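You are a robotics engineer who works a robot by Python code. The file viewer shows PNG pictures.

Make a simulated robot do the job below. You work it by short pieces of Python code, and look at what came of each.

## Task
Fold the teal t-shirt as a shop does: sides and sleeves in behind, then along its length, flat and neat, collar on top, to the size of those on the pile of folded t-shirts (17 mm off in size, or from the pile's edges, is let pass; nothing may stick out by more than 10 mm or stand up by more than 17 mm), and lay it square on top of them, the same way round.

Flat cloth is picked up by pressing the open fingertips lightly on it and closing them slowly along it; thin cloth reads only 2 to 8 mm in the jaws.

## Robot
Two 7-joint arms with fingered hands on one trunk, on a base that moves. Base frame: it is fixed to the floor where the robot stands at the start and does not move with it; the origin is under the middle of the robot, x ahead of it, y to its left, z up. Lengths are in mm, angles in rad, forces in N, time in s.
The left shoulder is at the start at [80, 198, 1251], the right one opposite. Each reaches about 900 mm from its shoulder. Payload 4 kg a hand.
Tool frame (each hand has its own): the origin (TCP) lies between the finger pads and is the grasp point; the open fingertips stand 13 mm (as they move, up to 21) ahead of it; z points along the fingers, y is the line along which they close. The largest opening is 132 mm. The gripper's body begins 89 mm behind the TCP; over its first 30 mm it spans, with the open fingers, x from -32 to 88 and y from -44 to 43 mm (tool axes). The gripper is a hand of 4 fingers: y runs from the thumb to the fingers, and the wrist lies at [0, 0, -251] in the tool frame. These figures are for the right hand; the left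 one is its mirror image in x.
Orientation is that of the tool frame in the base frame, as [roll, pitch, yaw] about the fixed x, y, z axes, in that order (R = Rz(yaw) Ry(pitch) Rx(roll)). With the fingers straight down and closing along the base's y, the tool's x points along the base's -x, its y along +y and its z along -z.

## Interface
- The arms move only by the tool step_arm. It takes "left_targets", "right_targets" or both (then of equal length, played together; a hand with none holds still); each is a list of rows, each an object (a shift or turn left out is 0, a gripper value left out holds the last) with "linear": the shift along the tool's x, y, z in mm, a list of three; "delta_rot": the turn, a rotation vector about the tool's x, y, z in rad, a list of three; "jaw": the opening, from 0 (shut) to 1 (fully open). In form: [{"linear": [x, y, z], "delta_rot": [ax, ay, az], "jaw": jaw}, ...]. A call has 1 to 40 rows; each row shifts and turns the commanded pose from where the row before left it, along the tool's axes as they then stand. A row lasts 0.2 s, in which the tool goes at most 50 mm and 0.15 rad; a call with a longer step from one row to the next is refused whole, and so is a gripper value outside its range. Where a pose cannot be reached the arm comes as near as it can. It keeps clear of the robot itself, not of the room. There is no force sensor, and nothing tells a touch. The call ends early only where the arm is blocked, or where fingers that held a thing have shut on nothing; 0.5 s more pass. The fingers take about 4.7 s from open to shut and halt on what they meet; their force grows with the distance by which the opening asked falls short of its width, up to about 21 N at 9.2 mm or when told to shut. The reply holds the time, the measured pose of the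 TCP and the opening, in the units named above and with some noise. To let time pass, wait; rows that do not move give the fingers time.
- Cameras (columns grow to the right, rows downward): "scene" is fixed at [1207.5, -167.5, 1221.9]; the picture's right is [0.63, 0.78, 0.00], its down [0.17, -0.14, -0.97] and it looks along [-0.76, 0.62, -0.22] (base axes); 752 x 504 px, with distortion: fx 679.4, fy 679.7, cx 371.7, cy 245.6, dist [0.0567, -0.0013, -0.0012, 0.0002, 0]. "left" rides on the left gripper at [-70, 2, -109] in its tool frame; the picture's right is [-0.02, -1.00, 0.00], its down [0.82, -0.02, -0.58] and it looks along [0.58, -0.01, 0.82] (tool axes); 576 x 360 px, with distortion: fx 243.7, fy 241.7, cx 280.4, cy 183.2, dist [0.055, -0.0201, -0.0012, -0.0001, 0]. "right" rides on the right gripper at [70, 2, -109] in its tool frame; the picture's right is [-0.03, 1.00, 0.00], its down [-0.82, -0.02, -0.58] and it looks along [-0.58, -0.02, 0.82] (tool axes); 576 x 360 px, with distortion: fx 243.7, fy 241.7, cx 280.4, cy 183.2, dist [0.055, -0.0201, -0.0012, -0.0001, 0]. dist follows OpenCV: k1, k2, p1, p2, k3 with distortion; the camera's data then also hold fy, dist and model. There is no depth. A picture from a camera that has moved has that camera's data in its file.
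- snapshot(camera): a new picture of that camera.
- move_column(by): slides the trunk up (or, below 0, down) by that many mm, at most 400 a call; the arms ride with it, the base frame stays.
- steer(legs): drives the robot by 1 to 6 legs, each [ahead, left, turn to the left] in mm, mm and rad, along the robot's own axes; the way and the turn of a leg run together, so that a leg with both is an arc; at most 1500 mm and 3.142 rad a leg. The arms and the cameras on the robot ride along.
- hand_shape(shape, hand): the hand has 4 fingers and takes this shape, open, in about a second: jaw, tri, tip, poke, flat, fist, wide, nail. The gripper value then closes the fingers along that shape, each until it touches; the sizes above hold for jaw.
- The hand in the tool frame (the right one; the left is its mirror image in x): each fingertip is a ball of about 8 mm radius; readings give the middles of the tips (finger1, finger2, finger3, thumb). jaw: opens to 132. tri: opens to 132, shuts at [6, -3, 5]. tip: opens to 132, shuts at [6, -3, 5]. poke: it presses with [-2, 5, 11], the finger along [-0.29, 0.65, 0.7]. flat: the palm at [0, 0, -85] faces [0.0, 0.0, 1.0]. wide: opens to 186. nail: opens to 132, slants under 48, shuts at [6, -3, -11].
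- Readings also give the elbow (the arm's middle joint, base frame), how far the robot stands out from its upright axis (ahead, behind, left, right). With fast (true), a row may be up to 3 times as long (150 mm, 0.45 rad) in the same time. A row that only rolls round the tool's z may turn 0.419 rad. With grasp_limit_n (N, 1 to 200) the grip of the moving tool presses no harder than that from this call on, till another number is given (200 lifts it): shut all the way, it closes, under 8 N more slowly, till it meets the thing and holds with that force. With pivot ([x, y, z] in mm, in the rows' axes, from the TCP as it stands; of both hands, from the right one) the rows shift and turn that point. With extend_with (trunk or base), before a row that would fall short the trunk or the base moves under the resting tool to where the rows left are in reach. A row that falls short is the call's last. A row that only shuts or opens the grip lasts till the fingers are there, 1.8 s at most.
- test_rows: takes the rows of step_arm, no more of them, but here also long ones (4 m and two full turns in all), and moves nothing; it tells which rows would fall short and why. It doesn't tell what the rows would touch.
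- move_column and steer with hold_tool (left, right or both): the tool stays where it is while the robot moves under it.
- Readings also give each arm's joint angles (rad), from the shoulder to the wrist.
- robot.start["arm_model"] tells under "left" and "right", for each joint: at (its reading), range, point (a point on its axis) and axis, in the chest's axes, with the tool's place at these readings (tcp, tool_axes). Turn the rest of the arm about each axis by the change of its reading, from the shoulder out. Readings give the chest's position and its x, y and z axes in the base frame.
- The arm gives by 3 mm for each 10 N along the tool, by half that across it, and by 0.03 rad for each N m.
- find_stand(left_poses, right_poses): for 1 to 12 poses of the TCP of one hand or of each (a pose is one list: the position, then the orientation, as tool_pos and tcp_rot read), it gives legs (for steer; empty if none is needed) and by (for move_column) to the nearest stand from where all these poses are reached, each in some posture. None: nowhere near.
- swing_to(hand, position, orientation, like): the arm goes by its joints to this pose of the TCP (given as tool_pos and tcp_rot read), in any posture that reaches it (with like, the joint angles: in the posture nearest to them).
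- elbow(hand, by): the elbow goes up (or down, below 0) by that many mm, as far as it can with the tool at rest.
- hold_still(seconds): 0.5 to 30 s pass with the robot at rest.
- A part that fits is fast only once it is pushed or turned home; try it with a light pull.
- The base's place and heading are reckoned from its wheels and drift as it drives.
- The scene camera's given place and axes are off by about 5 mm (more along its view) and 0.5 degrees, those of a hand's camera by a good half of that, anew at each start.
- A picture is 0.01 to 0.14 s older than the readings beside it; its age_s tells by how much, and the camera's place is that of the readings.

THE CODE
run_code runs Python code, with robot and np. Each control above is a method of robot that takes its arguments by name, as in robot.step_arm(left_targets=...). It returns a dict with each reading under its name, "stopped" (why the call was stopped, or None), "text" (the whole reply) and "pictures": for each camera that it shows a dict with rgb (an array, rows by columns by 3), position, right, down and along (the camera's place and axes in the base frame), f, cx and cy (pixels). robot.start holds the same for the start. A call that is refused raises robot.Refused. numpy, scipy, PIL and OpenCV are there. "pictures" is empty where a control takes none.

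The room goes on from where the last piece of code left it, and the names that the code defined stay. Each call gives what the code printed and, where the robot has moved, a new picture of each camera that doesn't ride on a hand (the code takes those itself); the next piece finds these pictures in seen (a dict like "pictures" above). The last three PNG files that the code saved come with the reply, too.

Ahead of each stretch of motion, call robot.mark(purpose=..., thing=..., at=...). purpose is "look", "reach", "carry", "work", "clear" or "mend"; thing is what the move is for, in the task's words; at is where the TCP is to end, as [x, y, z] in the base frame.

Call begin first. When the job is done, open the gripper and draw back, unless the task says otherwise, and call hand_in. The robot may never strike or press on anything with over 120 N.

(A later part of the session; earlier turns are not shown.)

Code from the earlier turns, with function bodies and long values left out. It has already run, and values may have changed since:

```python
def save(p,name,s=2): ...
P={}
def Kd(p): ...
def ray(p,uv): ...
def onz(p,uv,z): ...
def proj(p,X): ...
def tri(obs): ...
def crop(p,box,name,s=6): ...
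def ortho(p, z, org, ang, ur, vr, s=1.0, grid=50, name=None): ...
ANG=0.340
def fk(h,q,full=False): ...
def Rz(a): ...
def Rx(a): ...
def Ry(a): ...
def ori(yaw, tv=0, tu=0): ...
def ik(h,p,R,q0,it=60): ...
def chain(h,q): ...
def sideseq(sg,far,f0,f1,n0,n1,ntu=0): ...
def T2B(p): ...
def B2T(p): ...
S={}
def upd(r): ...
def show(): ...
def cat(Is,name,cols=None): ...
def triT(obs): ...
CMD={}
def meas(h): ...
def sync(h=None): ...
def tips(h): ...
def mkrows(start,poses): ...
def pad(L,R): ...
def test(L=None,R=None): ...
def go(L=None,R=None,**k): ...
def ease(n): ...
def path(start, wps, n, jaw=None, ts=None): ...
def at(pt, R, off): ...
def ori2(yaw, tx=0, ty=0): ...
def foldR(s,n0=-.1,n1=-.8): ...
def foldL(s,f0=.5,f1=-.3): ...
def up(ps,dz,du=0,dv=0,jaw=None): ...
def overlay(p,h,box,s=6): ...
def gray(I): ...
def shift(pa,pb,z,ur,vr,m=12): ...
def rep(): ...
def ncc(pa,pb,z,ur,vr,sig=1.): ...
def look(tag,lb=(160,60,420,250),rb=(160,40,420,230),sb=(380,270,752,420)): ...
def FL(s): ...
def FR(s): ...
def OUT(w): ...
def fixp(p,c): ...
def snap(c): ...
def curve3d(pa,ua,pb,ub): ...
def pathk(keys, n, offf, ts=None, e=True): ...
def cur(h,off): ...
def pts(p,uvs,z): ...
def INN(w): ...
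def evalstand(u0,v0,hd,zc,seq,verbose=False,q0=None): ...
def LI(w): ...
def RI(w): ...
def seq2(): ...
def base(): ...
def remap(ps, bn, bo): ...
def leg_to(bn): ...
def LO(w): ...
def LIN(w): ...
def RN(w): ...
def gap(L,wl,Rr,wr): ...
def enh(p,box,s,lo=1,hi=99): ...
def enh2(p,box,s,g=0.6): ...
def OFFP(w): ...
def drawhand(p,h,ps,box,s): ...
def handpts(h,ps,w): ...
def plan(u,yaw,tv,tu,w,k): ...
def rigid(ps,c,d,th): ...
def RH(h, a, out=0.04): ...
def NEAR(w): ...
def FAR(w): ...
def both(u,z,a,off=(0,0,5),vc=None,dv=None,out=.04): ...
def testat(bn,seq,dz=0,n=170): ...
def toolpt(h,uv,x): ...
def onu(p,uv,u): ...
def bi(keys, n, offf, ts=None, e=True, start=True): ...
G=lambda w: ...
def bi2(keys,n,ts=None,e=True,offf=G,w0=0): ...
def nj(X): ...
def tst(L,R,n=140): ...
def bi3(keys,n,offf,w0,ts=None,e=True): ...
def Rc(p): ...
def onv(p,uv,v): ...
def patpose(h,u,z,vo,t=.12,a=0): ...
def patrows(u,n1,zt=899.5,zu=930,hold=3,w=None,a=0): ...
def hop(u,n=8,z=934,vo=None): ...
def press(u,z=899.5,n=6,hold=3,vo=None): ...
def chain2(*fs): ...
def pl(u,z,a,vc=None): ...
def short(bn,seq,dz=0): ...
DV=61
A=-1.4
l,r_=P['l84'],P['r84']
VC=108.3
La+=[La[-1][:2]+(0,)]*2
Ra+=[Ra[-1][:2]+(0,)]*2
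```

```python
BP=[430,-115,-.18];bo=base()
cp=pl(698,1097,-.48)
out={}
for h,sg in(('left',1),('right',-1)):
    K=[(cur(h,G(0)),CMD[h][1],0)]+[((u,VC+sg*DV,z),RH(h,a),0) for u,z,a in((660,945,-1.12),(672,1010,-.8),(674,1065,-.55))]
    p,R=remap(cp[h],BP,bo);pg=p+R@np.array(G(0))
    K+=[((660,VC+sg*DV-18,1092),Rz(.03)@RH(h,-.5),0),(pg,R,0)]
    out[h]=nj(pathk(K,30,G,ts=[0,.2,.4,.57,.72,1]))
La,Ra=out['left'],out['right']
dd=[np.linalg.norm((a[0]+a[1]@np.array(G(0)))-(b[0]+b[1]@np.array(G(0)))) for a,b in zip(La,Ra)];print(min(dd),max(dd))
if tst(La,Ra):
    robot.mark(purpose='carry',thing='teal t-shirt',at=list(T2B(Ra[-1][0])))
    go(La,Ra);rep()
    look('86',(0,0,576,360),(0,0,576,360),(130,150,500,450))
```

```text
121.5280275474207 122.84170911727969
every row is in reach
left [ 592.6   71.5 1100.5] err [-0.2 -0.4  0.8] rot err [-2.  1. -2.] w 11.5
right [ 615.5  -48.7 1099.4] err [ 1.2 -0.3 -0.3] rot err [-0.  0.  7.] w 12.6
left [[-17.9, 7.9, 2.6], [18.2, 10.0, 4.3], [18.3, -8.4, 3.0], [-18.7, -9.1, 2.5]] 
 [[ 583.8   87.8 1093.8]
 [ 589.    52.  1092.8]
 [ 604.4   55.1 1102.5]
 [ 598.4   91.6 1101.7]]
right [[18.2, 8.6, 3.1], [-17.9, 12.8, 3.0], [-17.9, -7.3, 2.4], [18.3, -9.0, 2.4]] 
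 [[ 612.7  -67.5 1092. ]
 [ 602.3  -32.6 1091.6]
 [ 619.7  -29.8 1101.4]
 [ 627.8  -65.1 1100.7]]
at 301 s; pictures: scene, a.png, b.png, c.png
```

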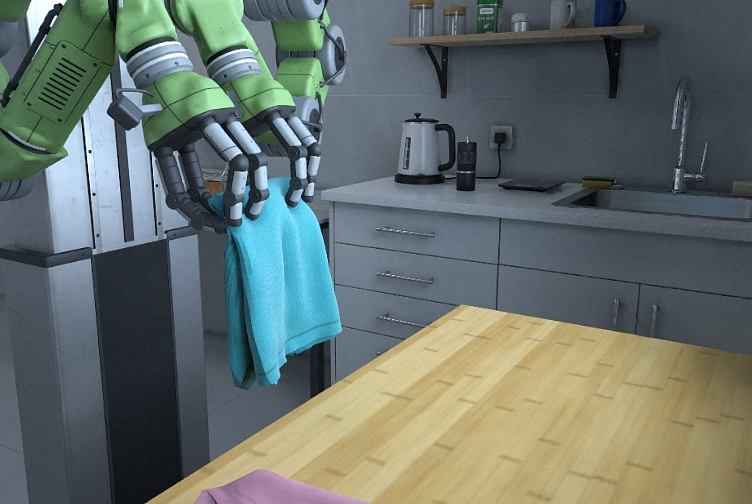

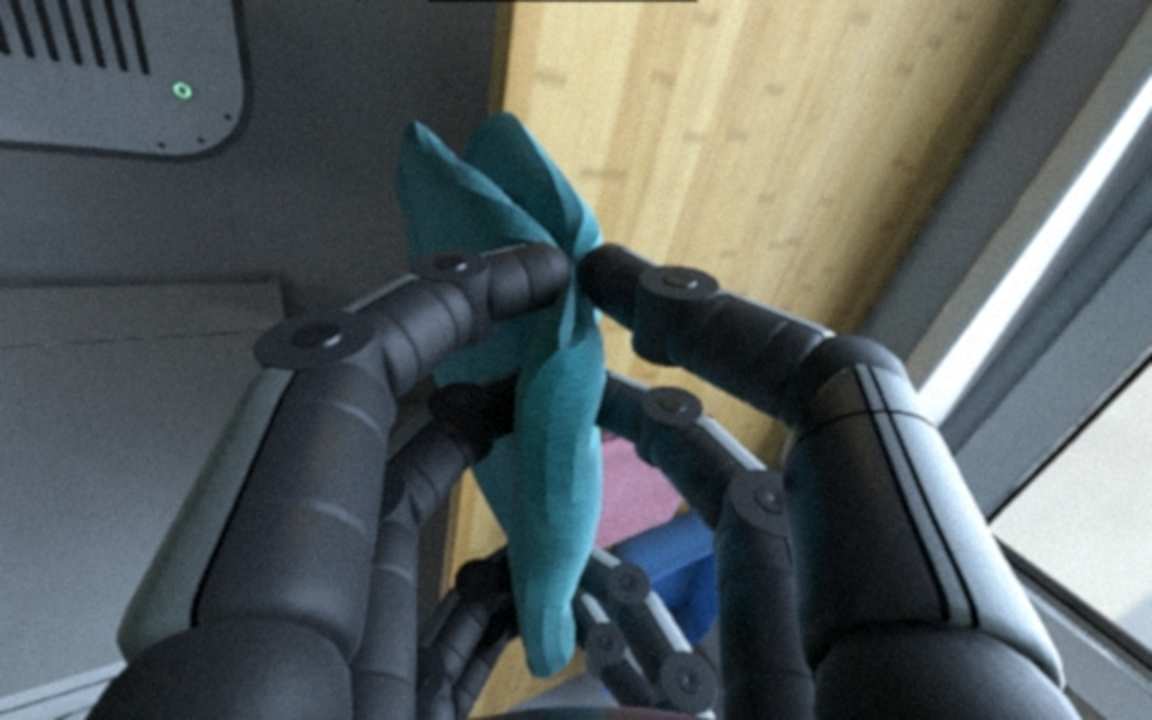

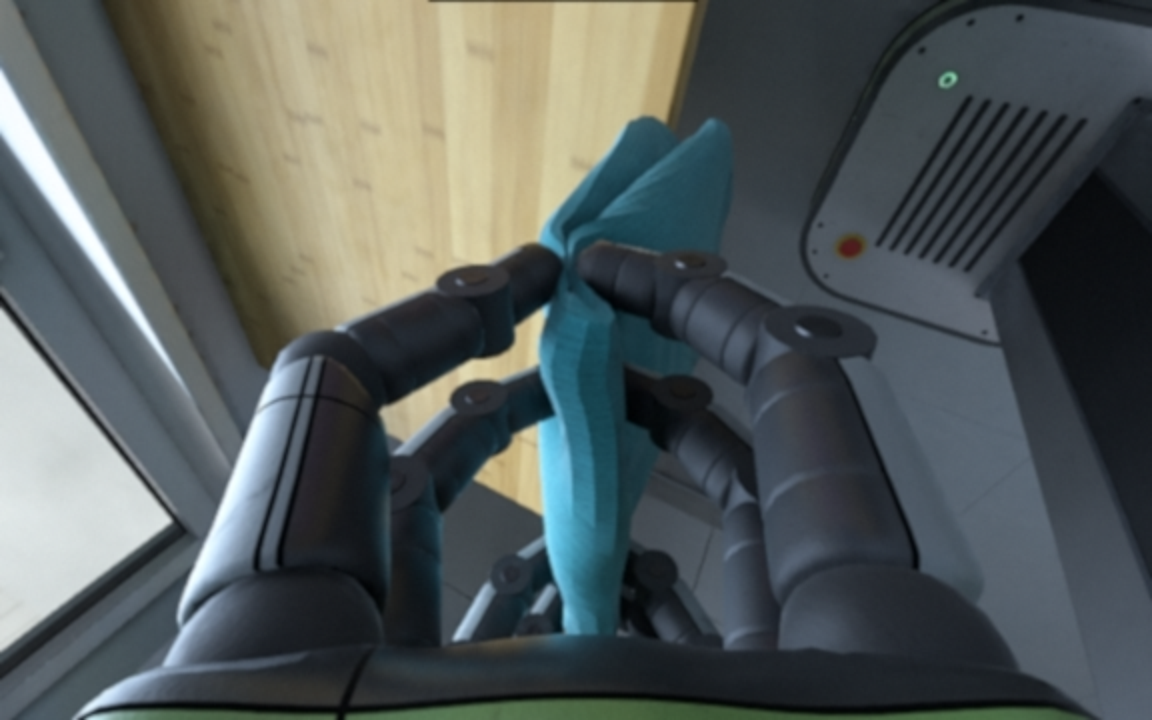

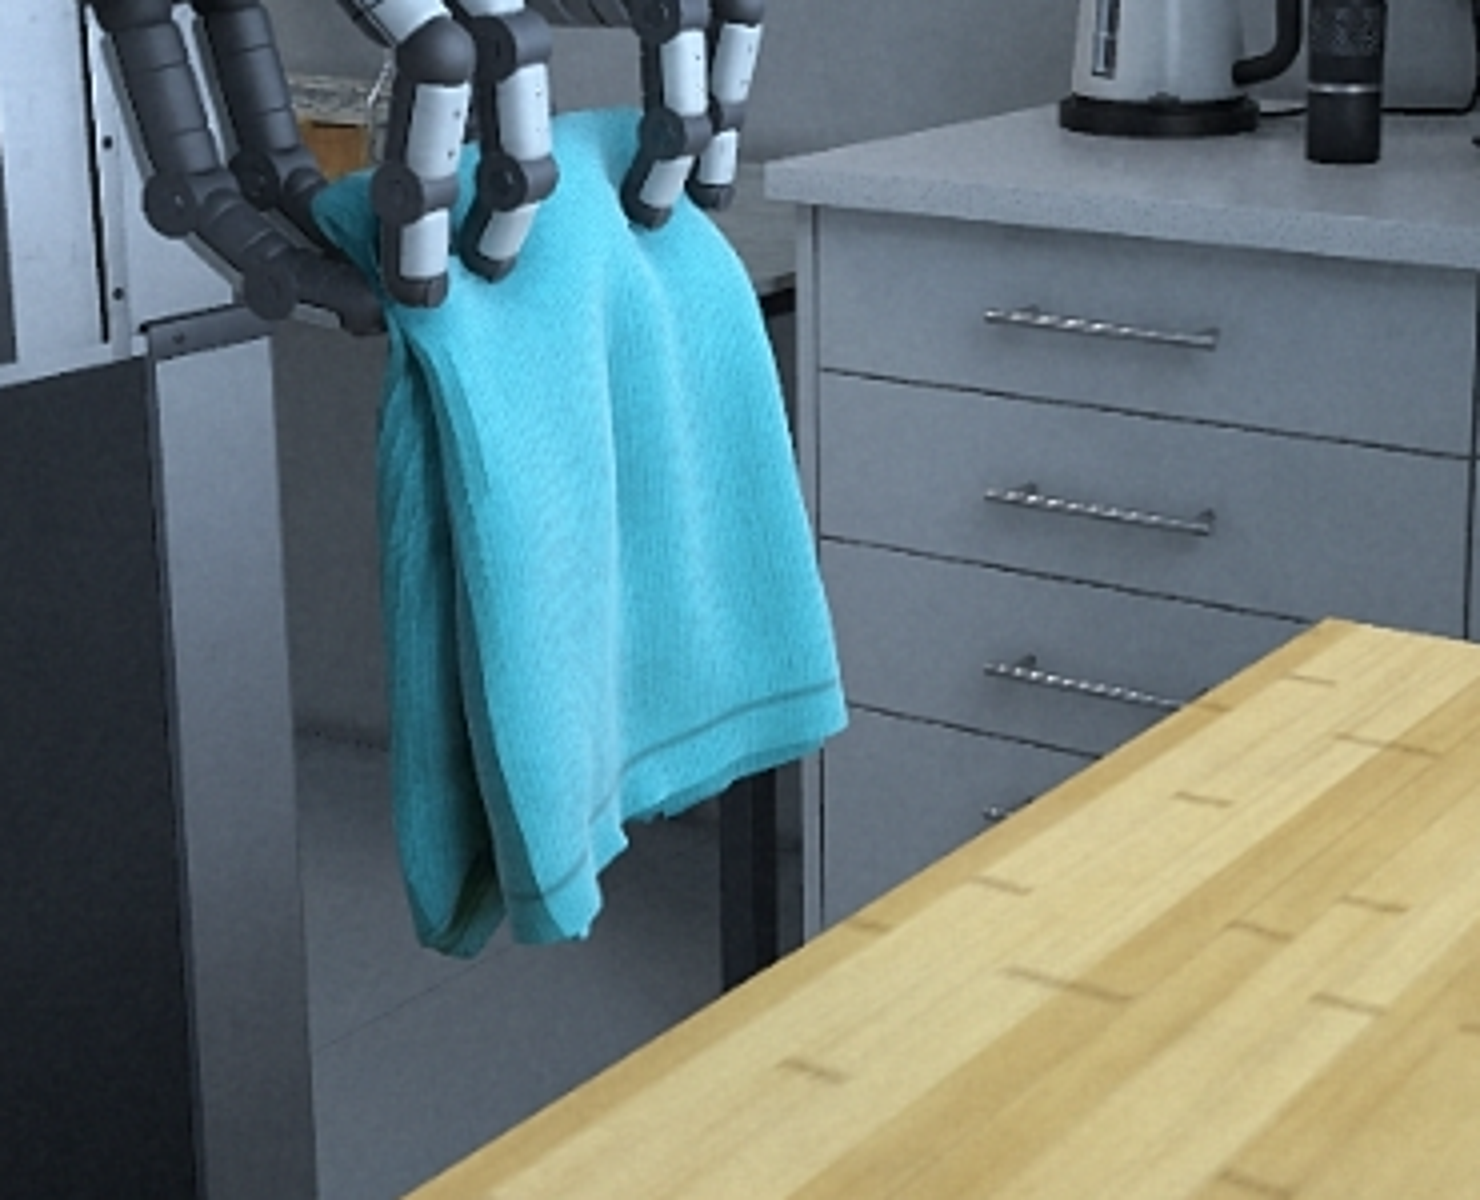

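```python
l,r_,s=P['l86'],P['r86'],P['s86']
g0=(cur('left',G(0))+cur('right',G(0)))/2
def rel(X):return np.round(Rz(-.18)@(np.array(X)-g0),1).tolist()
for nm,o in(('hem left',[(l,(254,56)),(s,(341,331))]),('hem right',[(r_,(328,59)),(s,(259,385))]),('shoulder right',[(r_,(357,59.5)),(s,(236,386))])):
    X,e=triT(o);print(nm,rel(X),e)
robot.mark(purpose='carry',thing='teal t-shirt',at=list(T2B(pl(698,1132,-.48)['right'][0])))
r=upd(robot.move_column(by=35));print(r['stopped'],S['trunk travel left (down, up)'])
bo=base();old={h:(CMD[h][0]+[0,0,35],CMD[h][1]) for h in CMD}
lg=leg_to(BP);print(lg)
r=upd(robot.steer(legs=[lg]));print(r['stopped'],np.round(base(),3).tolist())
for h in('left','right'):
    CMD[h]=remap(old[h],bo,base());print(h,CMD[h][0],meas(h)[0],S[h+'_width'])
look('87',(0,0,576,360),(0,0,576,360),(0,150,500,504))
```

```text
hem left [49.5, 81.4, -164.5] [4.1, 4.1]
hem right [31.6, -85.2, -166.9] [4.7, 4.7]
shoulder right [4.3, -84.8, -172.8] [4.9, 4.9]
None [-829.0, 11.0]
[135.32245502277058, -214.3106652546377, -0.177]
stopped in leg 1: the robot was blocked (the scanner: something stands in the base's way); the commanded pose is now the measured one [420.77, -114.899, -0.171]
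left [ 688.2 -199.4 1134.7] [ 688.9 -196.5 1135.3] 11.5
right [ 689.3 -321.6 1134.7] [ 691.7 -318.3 1134.2] 12.6
at 308 s; pictures: scene, a.png, b.png, c.png
```

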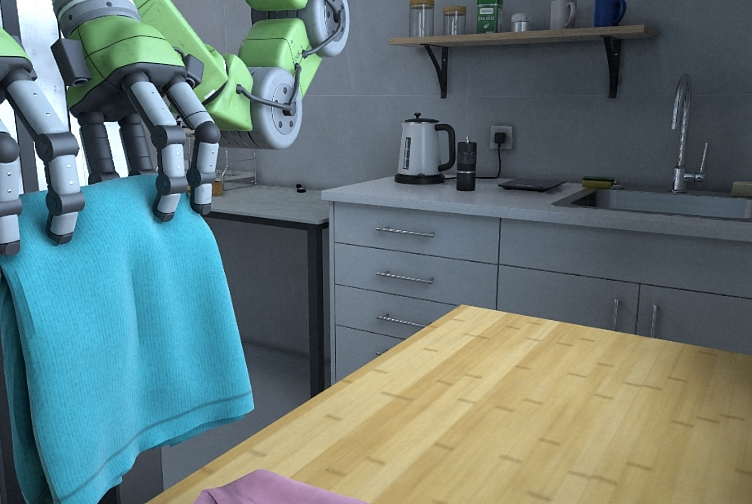

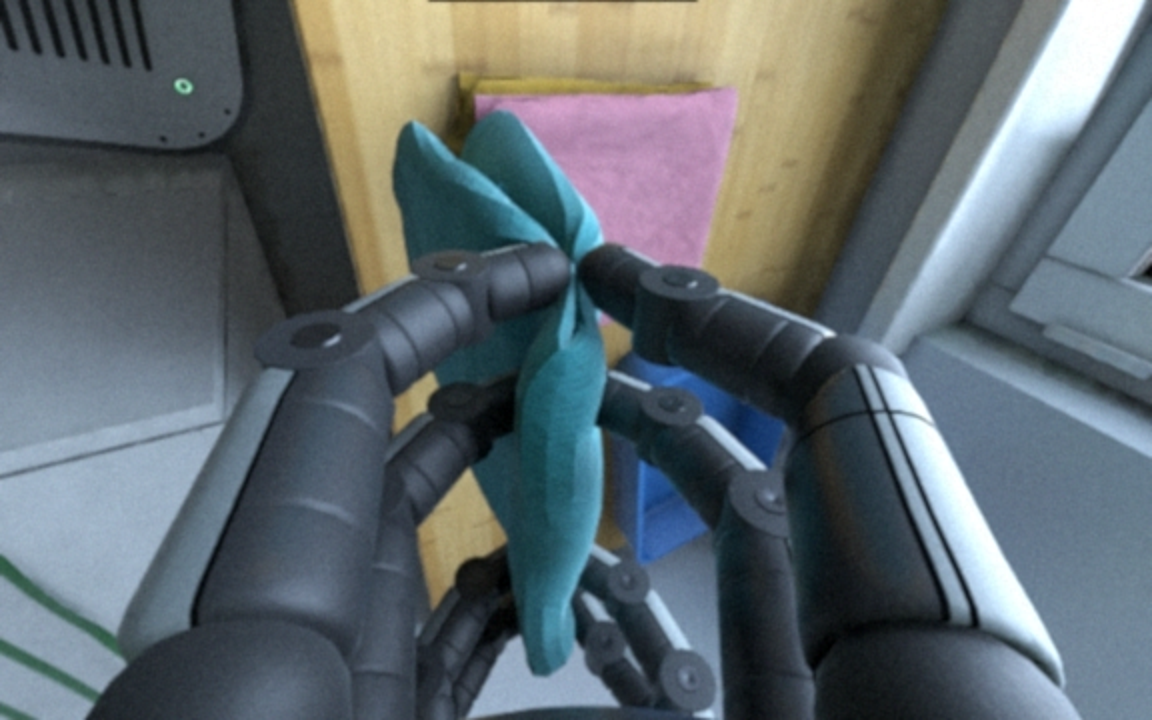

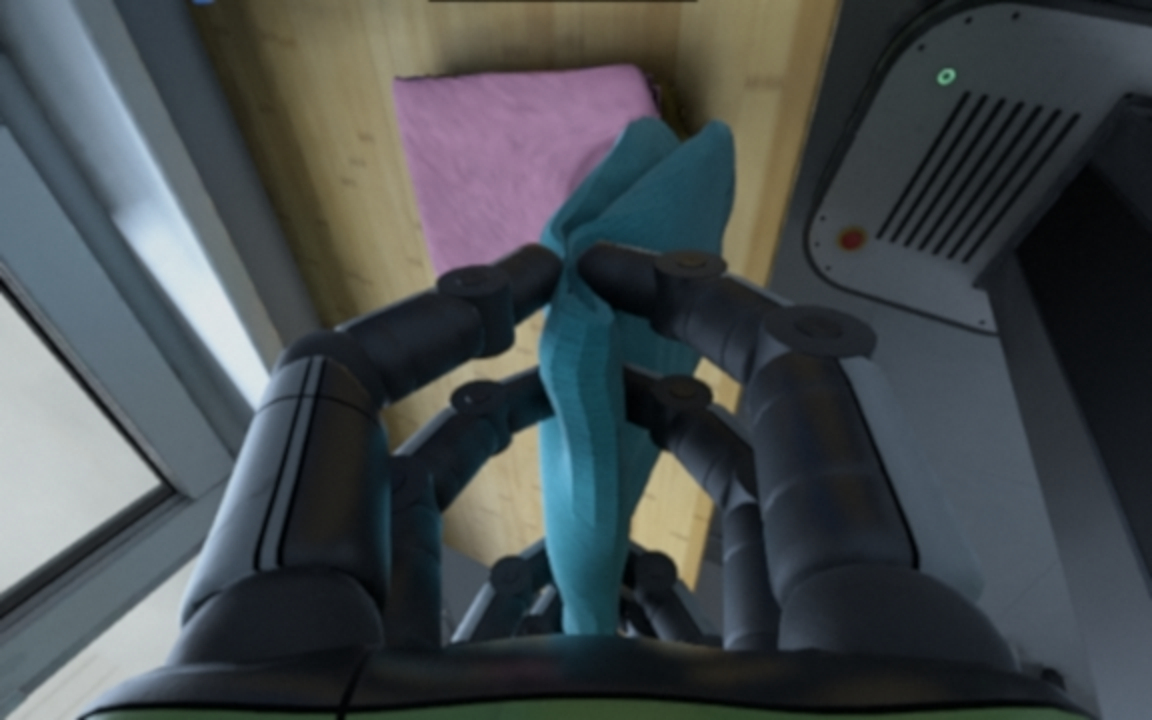

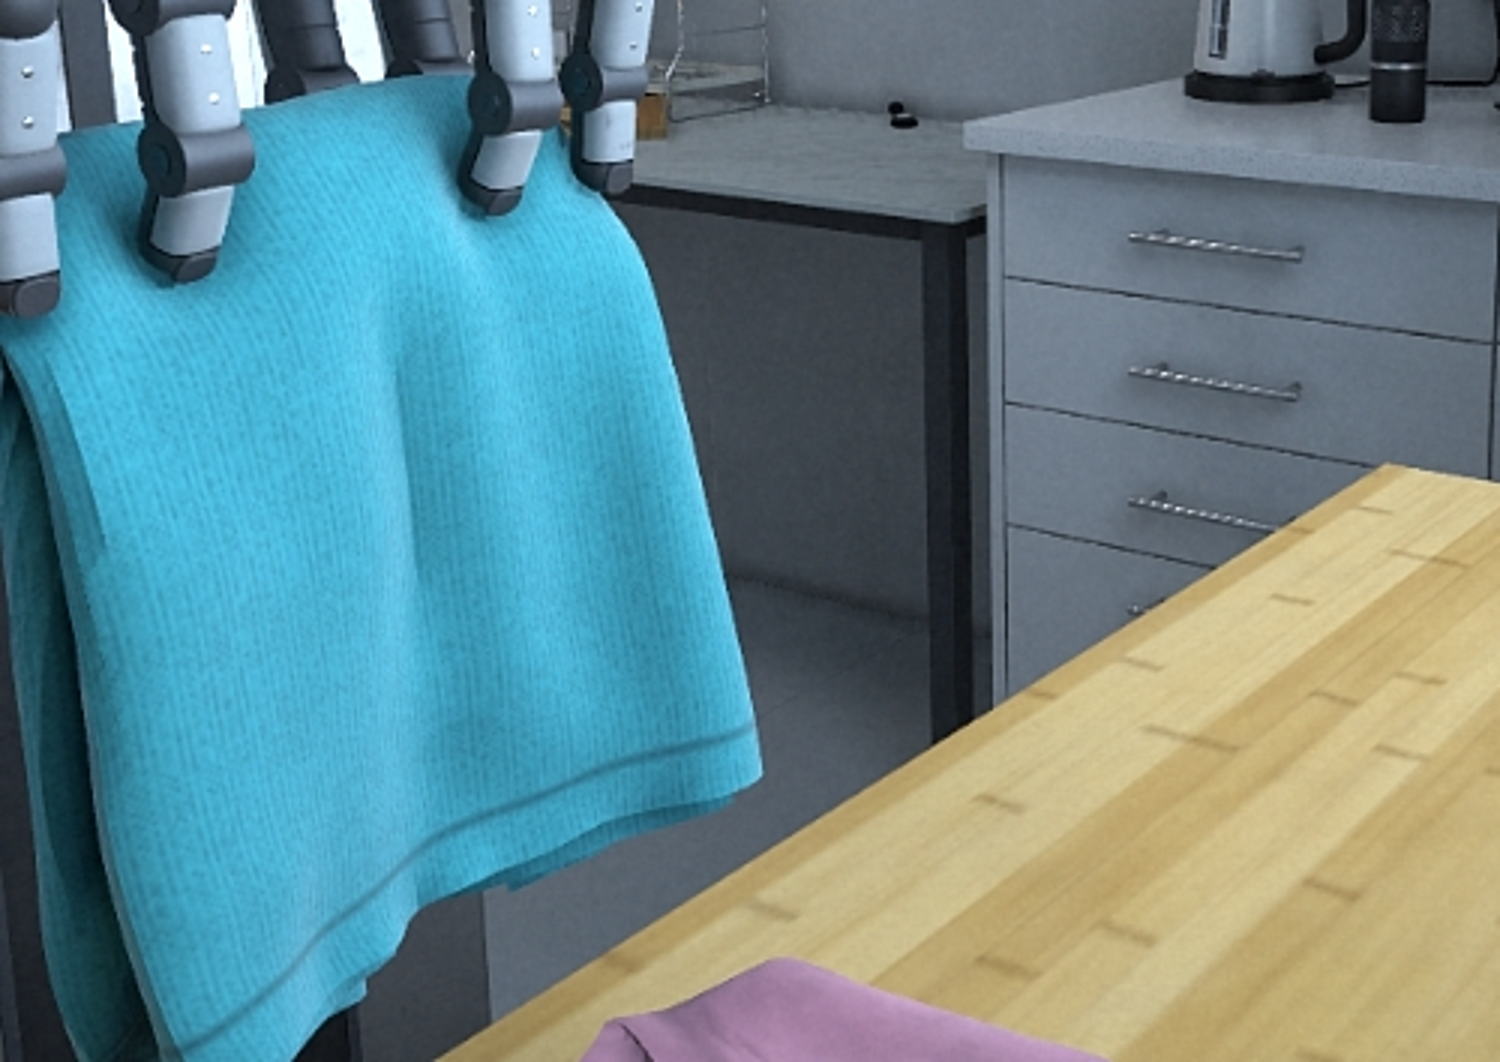

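```python
print(r['text'][:900])
sync()
l,r_=P['l87'],P['r87']
I1=ortho(l,912,(0,0),ANG,(660,1000),(-420,-120),2.6,20);I2=ortho(r_,912,(0,0),ANG,(660,1000),(-420,-120),2.6,20)
cat([I1,I2],'a.png',2)
crop(l,(190,20,400,180),'b.png',6);crop(r_,(180,15,390,175),'c.png',6)
print(B2T(l['position']),B2T(r_['position']))
```

```text
t: 308.4
left_tool_pos: [715.0, 44.5, 1135.3]
left_tcp_rot: [-2.663, -0.042, -1.222]
left_width: 11.5
left_shape: jaw
left_fingertips: [[-17.9, 7.9, 2.6], [18.2, 10.0, 4.3], [18.3, -8.4, 3.0], [-18.7, -9.1, 2.5]]
left_joint angles: [-1.248, -0.935, 1.564, 1.59, 0.691, -2.779, -0.771]
left_elbow: [477.0, 248.0, 1204.0]
right_tool_pos: [758.2, -69.4, 1134.2]
right_tcp_rot: [-2.663, 0.04, -1.215]
right_width: 12.6
right_shape: jaw
right_fingertips: [[18.2, 8.6, 3.1], [-17.9, 12.8, 3.0], [-17.9, -7.3, 2.4], [18.3, -9.0, 2.4]]
right_joint angles: [-0.11, -1.084, 0.962, 2.473, 2.311, 2.391, -0.93]
right_elbow: [420.0, -185.0, 1168.0]
trunk travel left (down, up): [-827.0, 13.0]
robot x, y, heading: [435.0, 32.0, 0.169]
stands out: [340.0, 280.0, 410.0, 280.0]
chest position: [435.6, 32.8, 1417.9]
chest axes: [[0.9855, 0.1697, -0.0001], [-0.1697, 0.9855, 0.0003], [0.0002, -0.0003, 1.0]]
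stopped
[ 635.8 -122.9 1228.1] [ 643.3 -392.1 1228.5]
at 308 s; pictures: a.png, b.png, c.png
```

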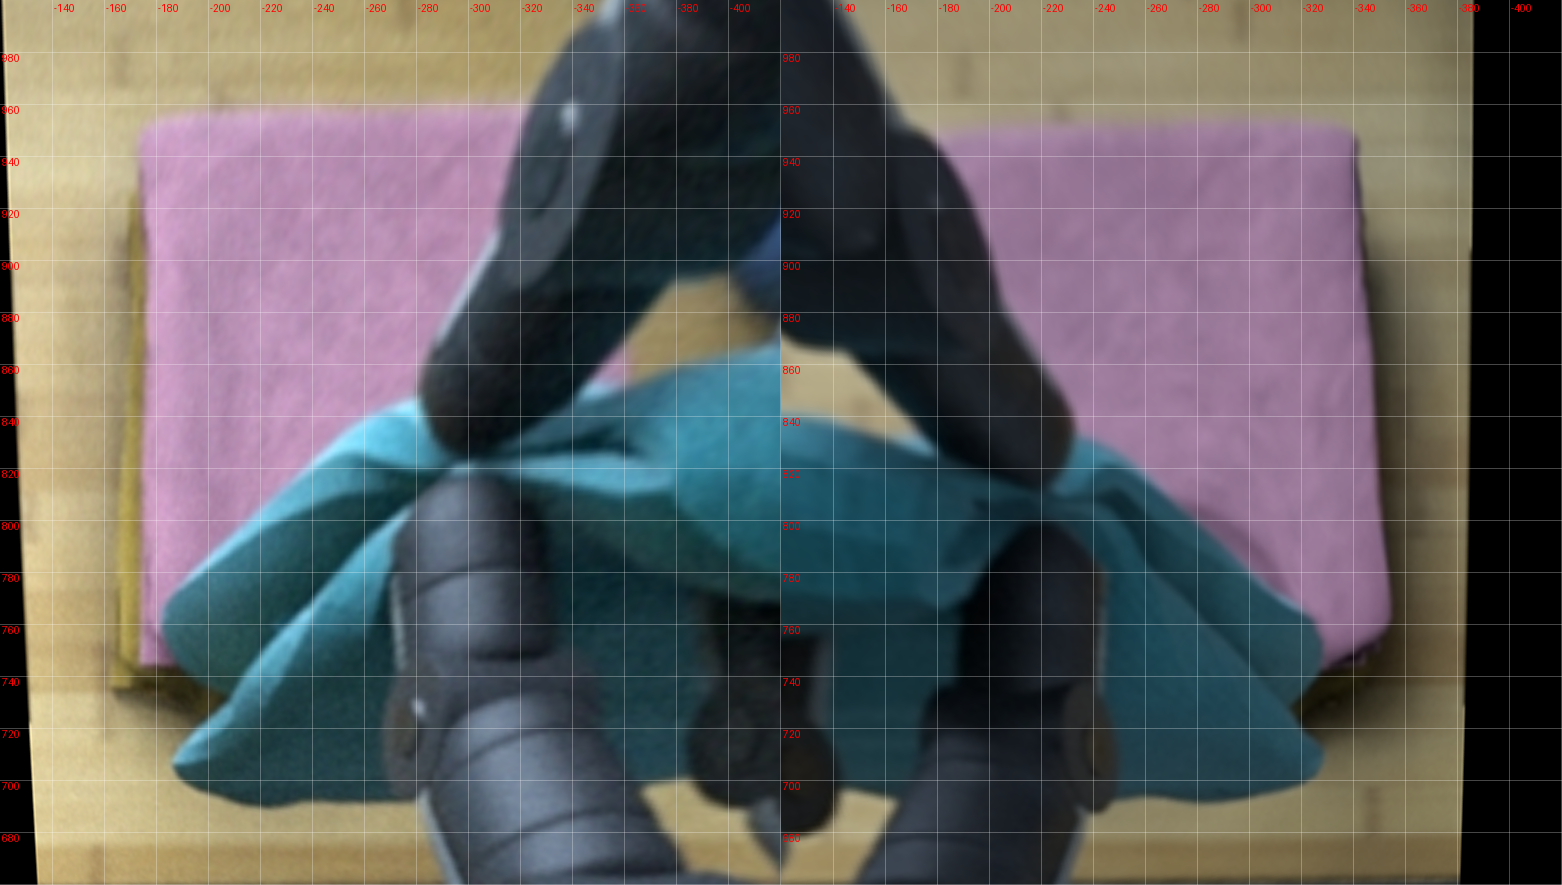

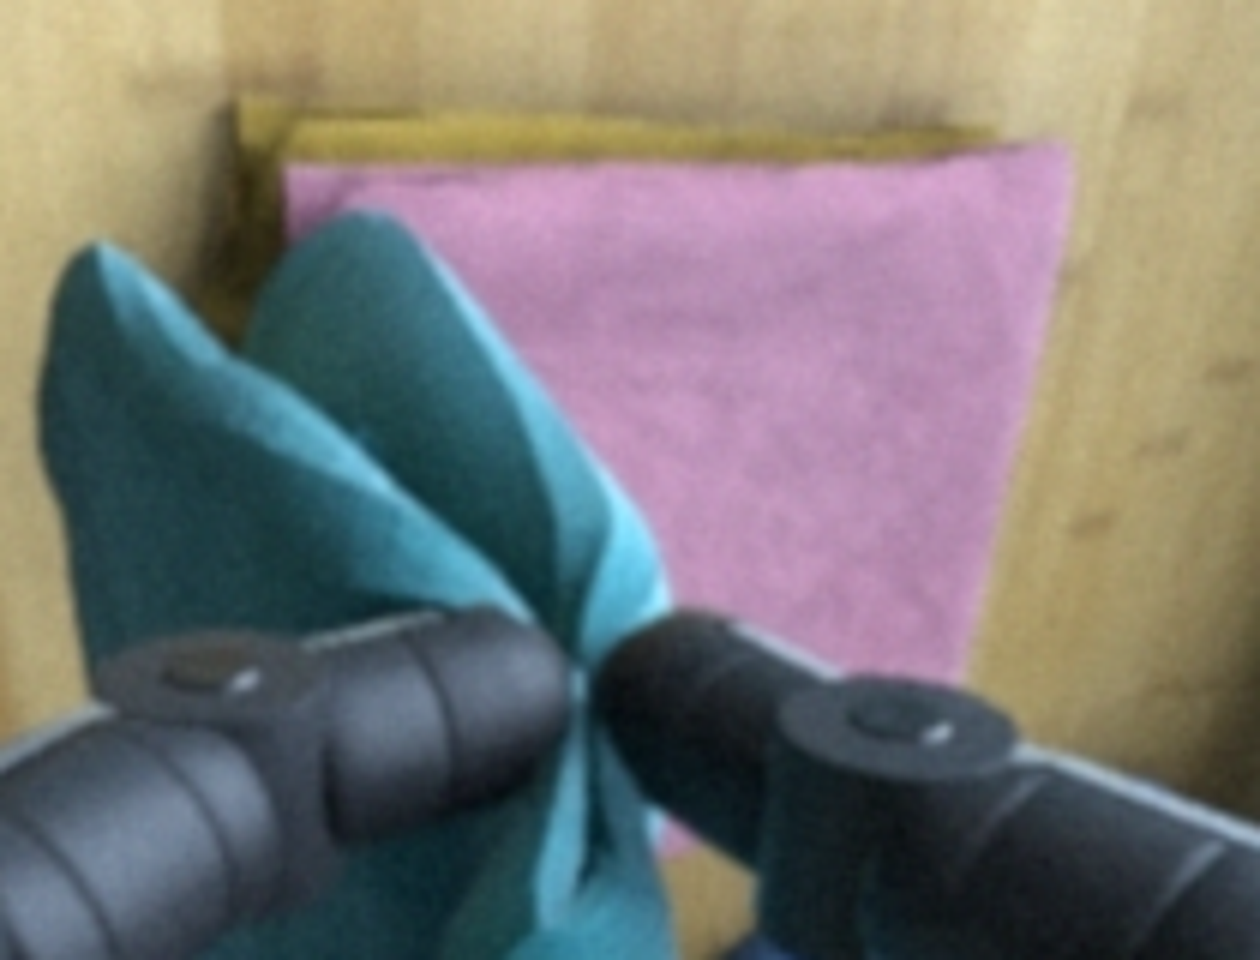

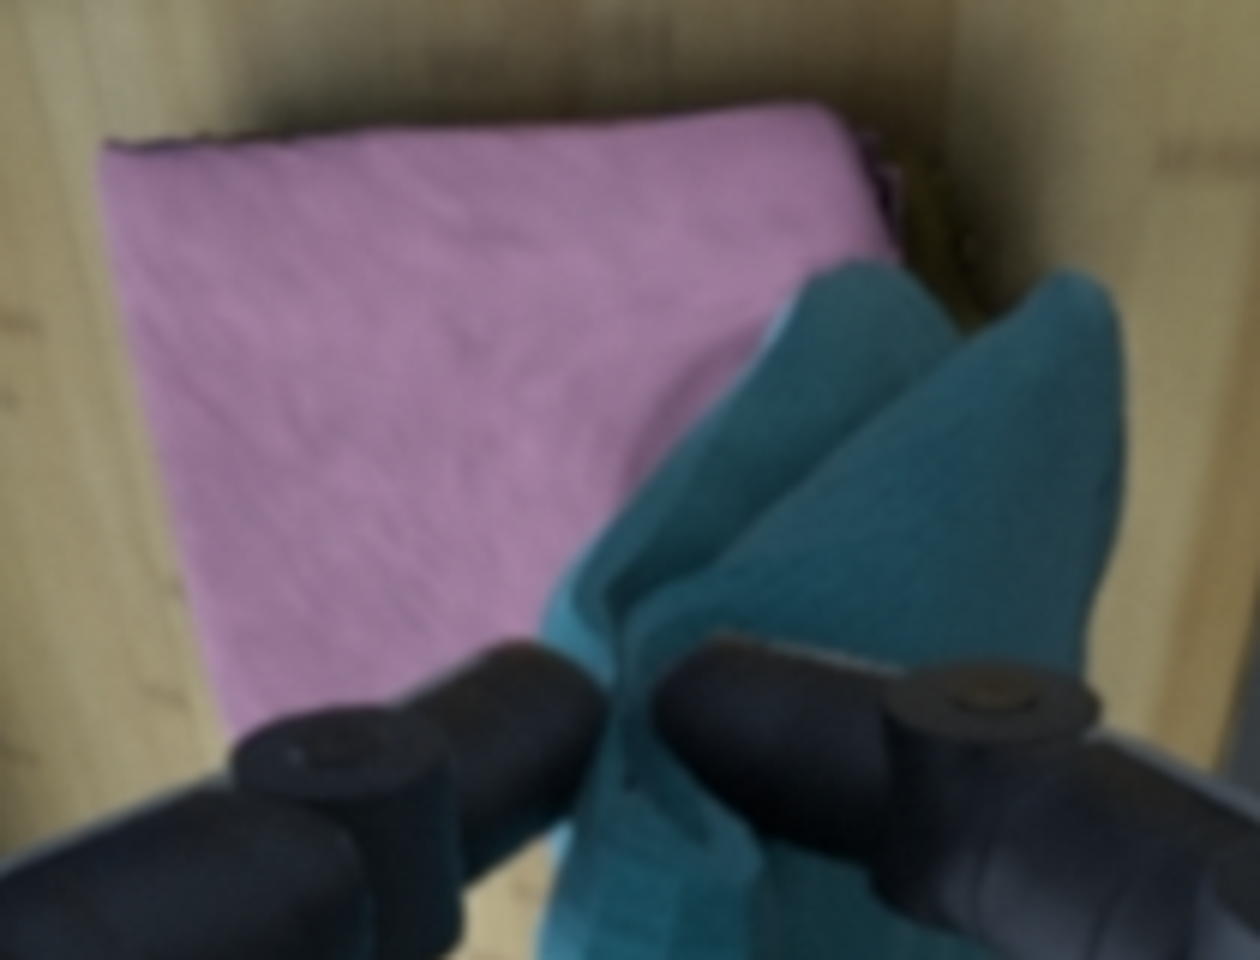

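```python
p=P['l84'];crop(p,(265,205,325,350),'a.png',8)
print([onv(p,uv,-175) for uv in((303.5,222),(301,260),(296,295))])
p=P['l74'];print([onv(p,uv,-175) for uv in((309.5,220),(307,250),(302,285))], 'basin',[onv(p,uv,-400) for uv in((313,237),(309,290),(303,328))])
I1=ortho(l,884,(0,0),ANG,(640,1150),(-620,-60),1.4,50);I2=ortho(r_,884,(0,0),ANG,(640,1150),(-620,-60),1.4,50)
cat([I1,I2],'b.png',2)
ks=[k for k in P if k[0] in 'lr' and k not in('l87','r87')]
best=[]
for k in ks:
    im=P[k]['rgb'].astype(int);m=(im[...,0]>im[...,1]+25)&(im[...,2]>im[...,1]+15);best.append((int(m.sum()),k))
print(sorted(best)[::-1][:6])
```

```text
[[935.0, -175.0, 928.6], [824.8, -175.0, 933.8], [749.1, -175.0, 932.6]]
[[931.8, -175.0, 929.5], [840.4, -175.0, 930.8], [759.2, -175.0, 928.2]] basin [[1090.6, -400.0, 960.4], [892.9, -400.0, 960.9], [791.9, -400.0, 953.6]]
[(15595, 'r23'), (9513, 'right'), (7589, 'right2'), (5996, 'l32'), (5924, 'l34'), (5885, 'l33')]
at 308 s; pictures: a.png, b.png
```

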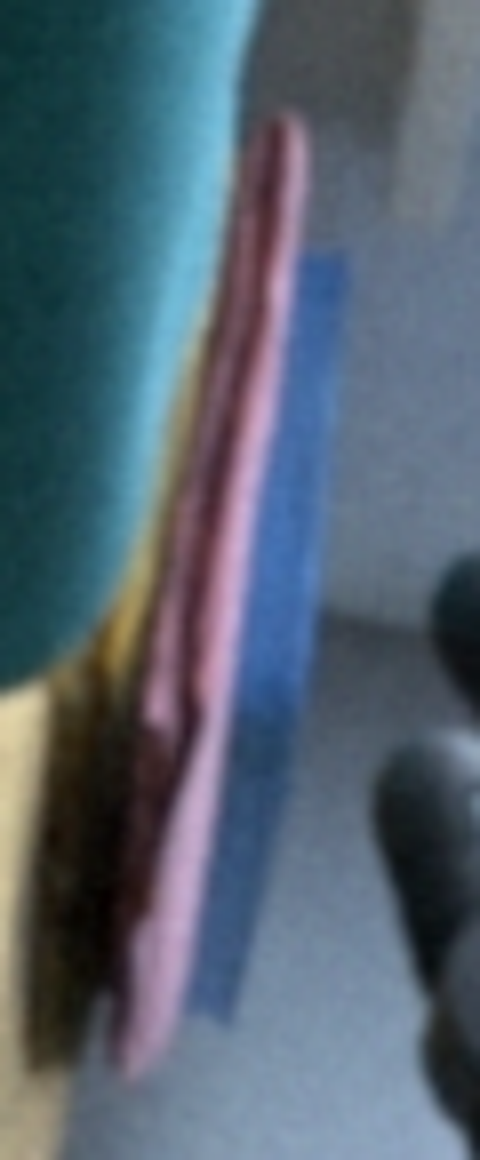

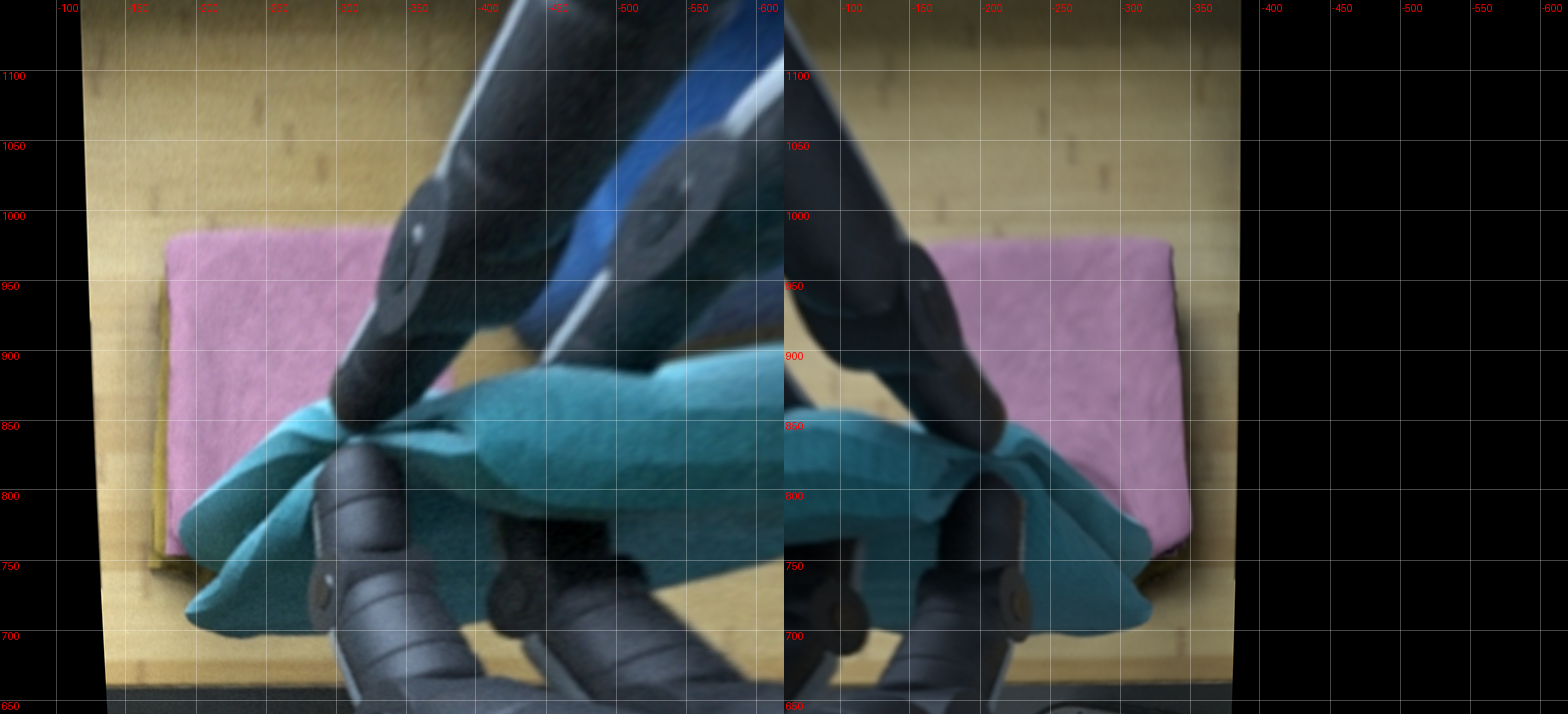

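```python
for k in('r23','right','right2'):print(k,B2T(P[k]['position']))
cat([ortho(P[k],924,(0,0),ANG,(680,980),(-390,-130),2.3,20) for k in('r23','right','right2')],'a.png',3)
cat([ortho(P[k],924,(0,0),ANG,(680,980),(-390,-130),2.3,20) for k in('l87','r87','s84')],'b.png',3)
crop(P['r23'],(0,0,576,360),'c.png',2)
```

```text
r23 [ 744.5 -118.8 1034.3]
right [ 552.1 -132.4 1192.8]
right2 [ 552.2 -132.5 1272.3]
at 308 s; pictures: a.png, b.png, c.png
```

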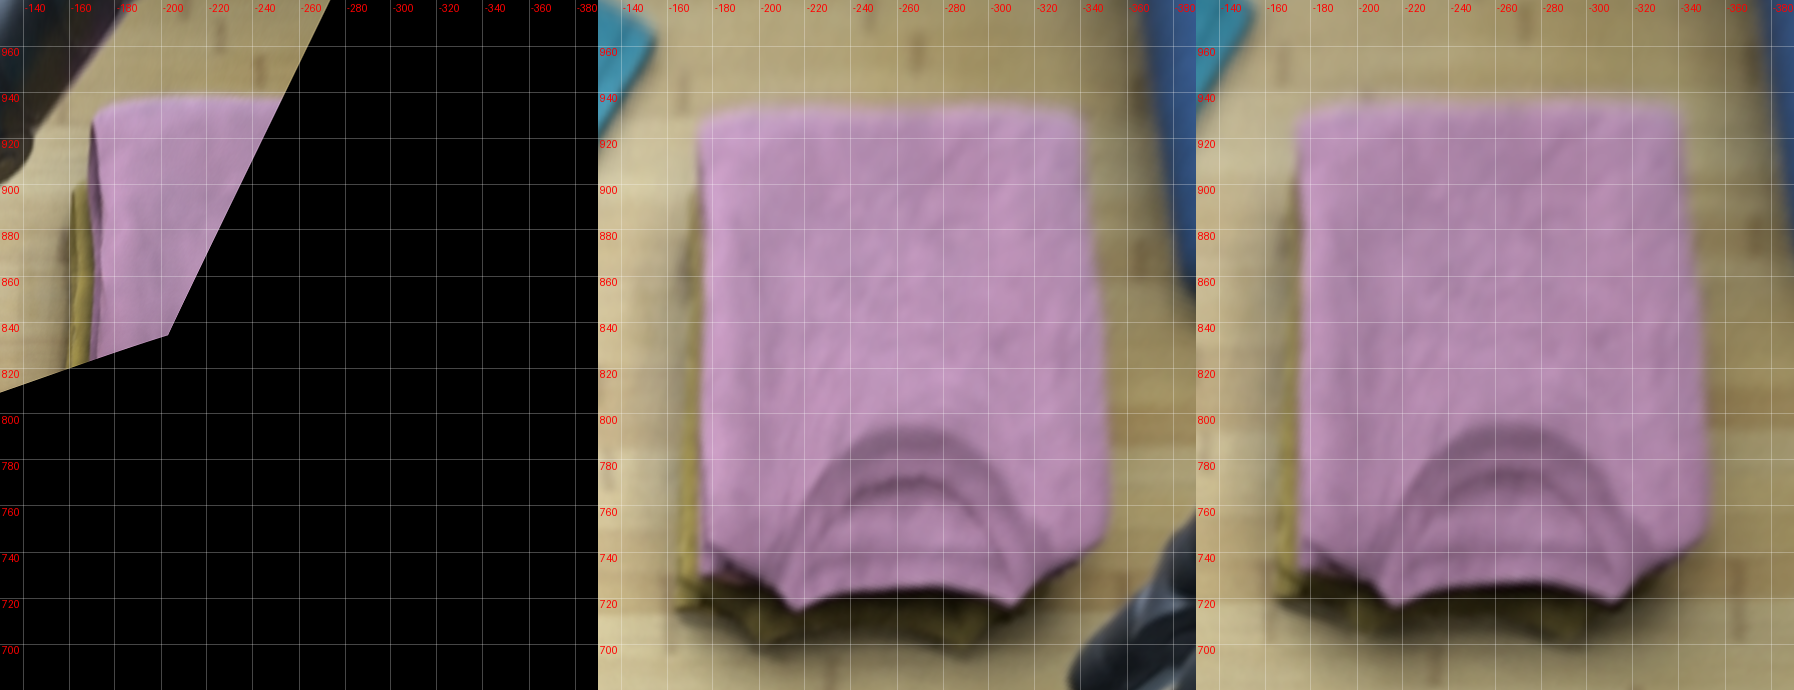

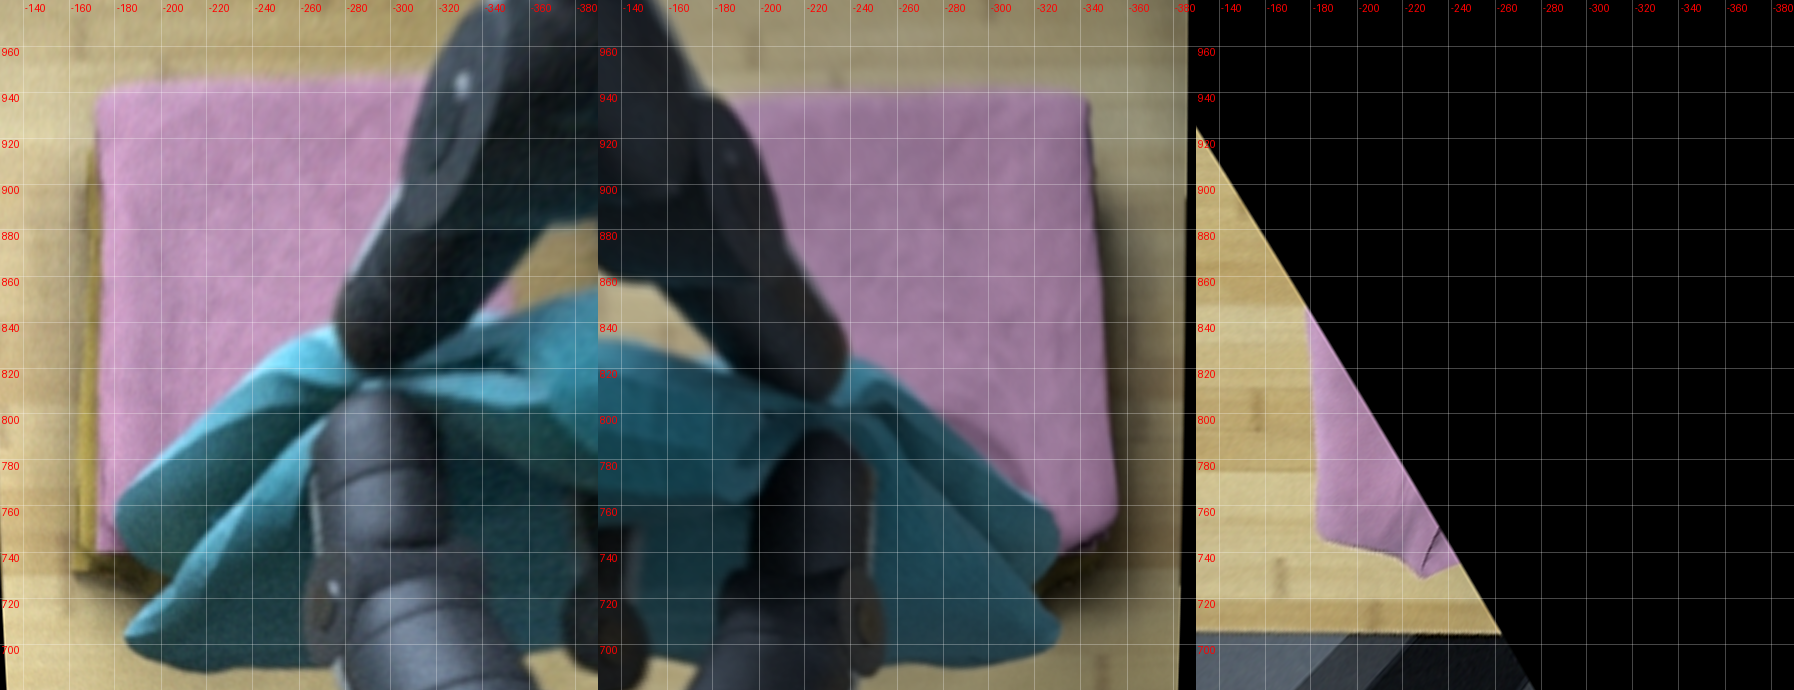

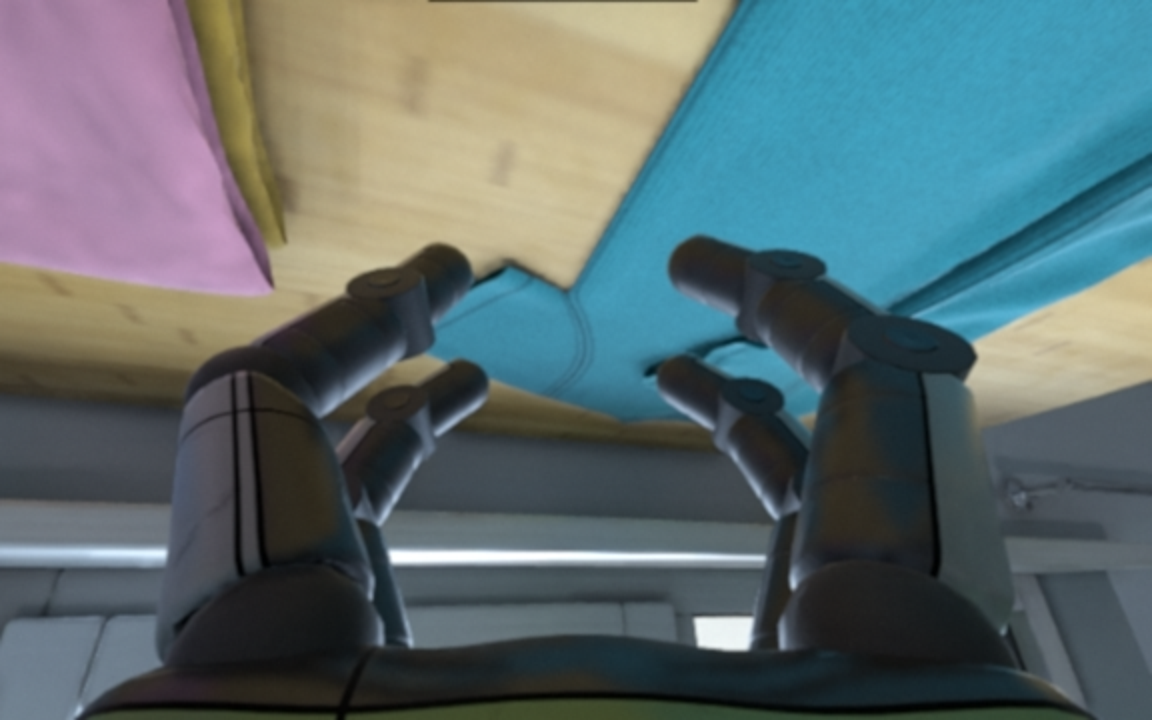

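```python
VC=-260;DV=61
print(np.round(cur('left',G(0)),1),np.round(cur('right',G(0)),1))
def pl(u,z,a):return both(u,z,a,(0,0,3),VC,DV)
b=base()
for a1,a2,a3 in((-.45,-.35,-.2),(-.38,-.28,-.12),(-.3,-.2,-.05)):
    print(a1,short(b,[pl(700,1088,a1),pl(735,1086,a2),pl(780,1076,a3),pl(830,1045,a3+.2)],0))
for dz in(0,-40,-80,-120):
    print(dz,short(b,[pl(830,1045,.05),pl(880,995,.35),pl(903,952,.62),pl(930,958,.58),pl(935,1010,.25)],dz),'|',short(b,[pl(880,995,.4),pl(903,952,.75),pl(925,962,.7)],dz))
```

```text
[ 690.3 -196.6 1132.6] [ 693.  -318.1 1131.5]
-0.45 ok
-0.38 ok
-0.3 ok
0 ok | l:2, 3 by 7.0; r:2, 3 by 10.0
-40 r:1 by 22.0 | l:3 by 13.0; r:1, 2, 3 by 92.0
-80 l:1, 2 by 64.0; r:1, 2, 3, 4, 5 by 58.0 | r:1, 2, 3 by 114.0
-120 l:1, 2, 3, 4, 5 by 97.0; r:1, 2, 3, 4, 5 by 76.0 | l:1, 2, 3 by 132.0; r:1, 2, 3 by 123.0
at 308 s; pictures: scene
```

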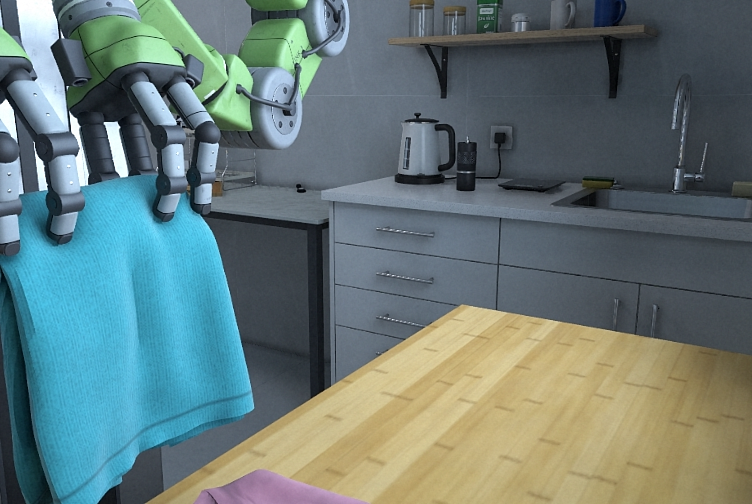

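```python
La,Ra=bi2([(696,1104,-.38,0),(708,1091,-.3,0),(738,1085,-.2,0),(772,1076,-.08,0)],14,ts=[0,.25,.45,.72,1])
if tst(nj(La),nj(Ra)):
    robot.mark(purpose='carry',thing='teal t-shirt (lay it on the pile)',at=list(T2B(Ra[-1][0])))
    go(nj(La),nj(Ra));rep()
    look('88',(0,0,576,360),(0,0,576,360),(0,150,500,504))
```

```text
every row is in reach
left [ 772.2 -199.2 1079.3] err [ 0.4 -0.3  0.3] rot err [-4. -4. -1.] w 10.4
right [ 772.7 -321.2 1078.7] err [ 1.  -0.1 -0.3] rot err [-3. -2. -5.] w 12.2
left [[-17.8, 8.1, 2.3], [18.2, 10.0, 4.3], [18.3, -8.4, 3.0], [-18.7, -9.1, 2.5]] 
 [[ 764.3 -181.6 1075.6]
 [ 762.5 -217.6 1075. ]
 [ 780.8 -217.6 1077.8]
 [ 781.5 -180.6 1076.7]]
right [[18.2, 8.6, 3.1], [-18.8, 12.3, 4.4], [-17.9, -7.3, 2.4], [18.3, -9.0, 2.4]] 
 [[ 764.3 -339.2 1074.2]
 [ 760.9 -302.1 1074. ]
 [ 780.3 -303.3 1077.6]
 [ 781.8 -339.5 1076.4]]
at 312 s; pictures: scene, a.png, b.png, c.png
```

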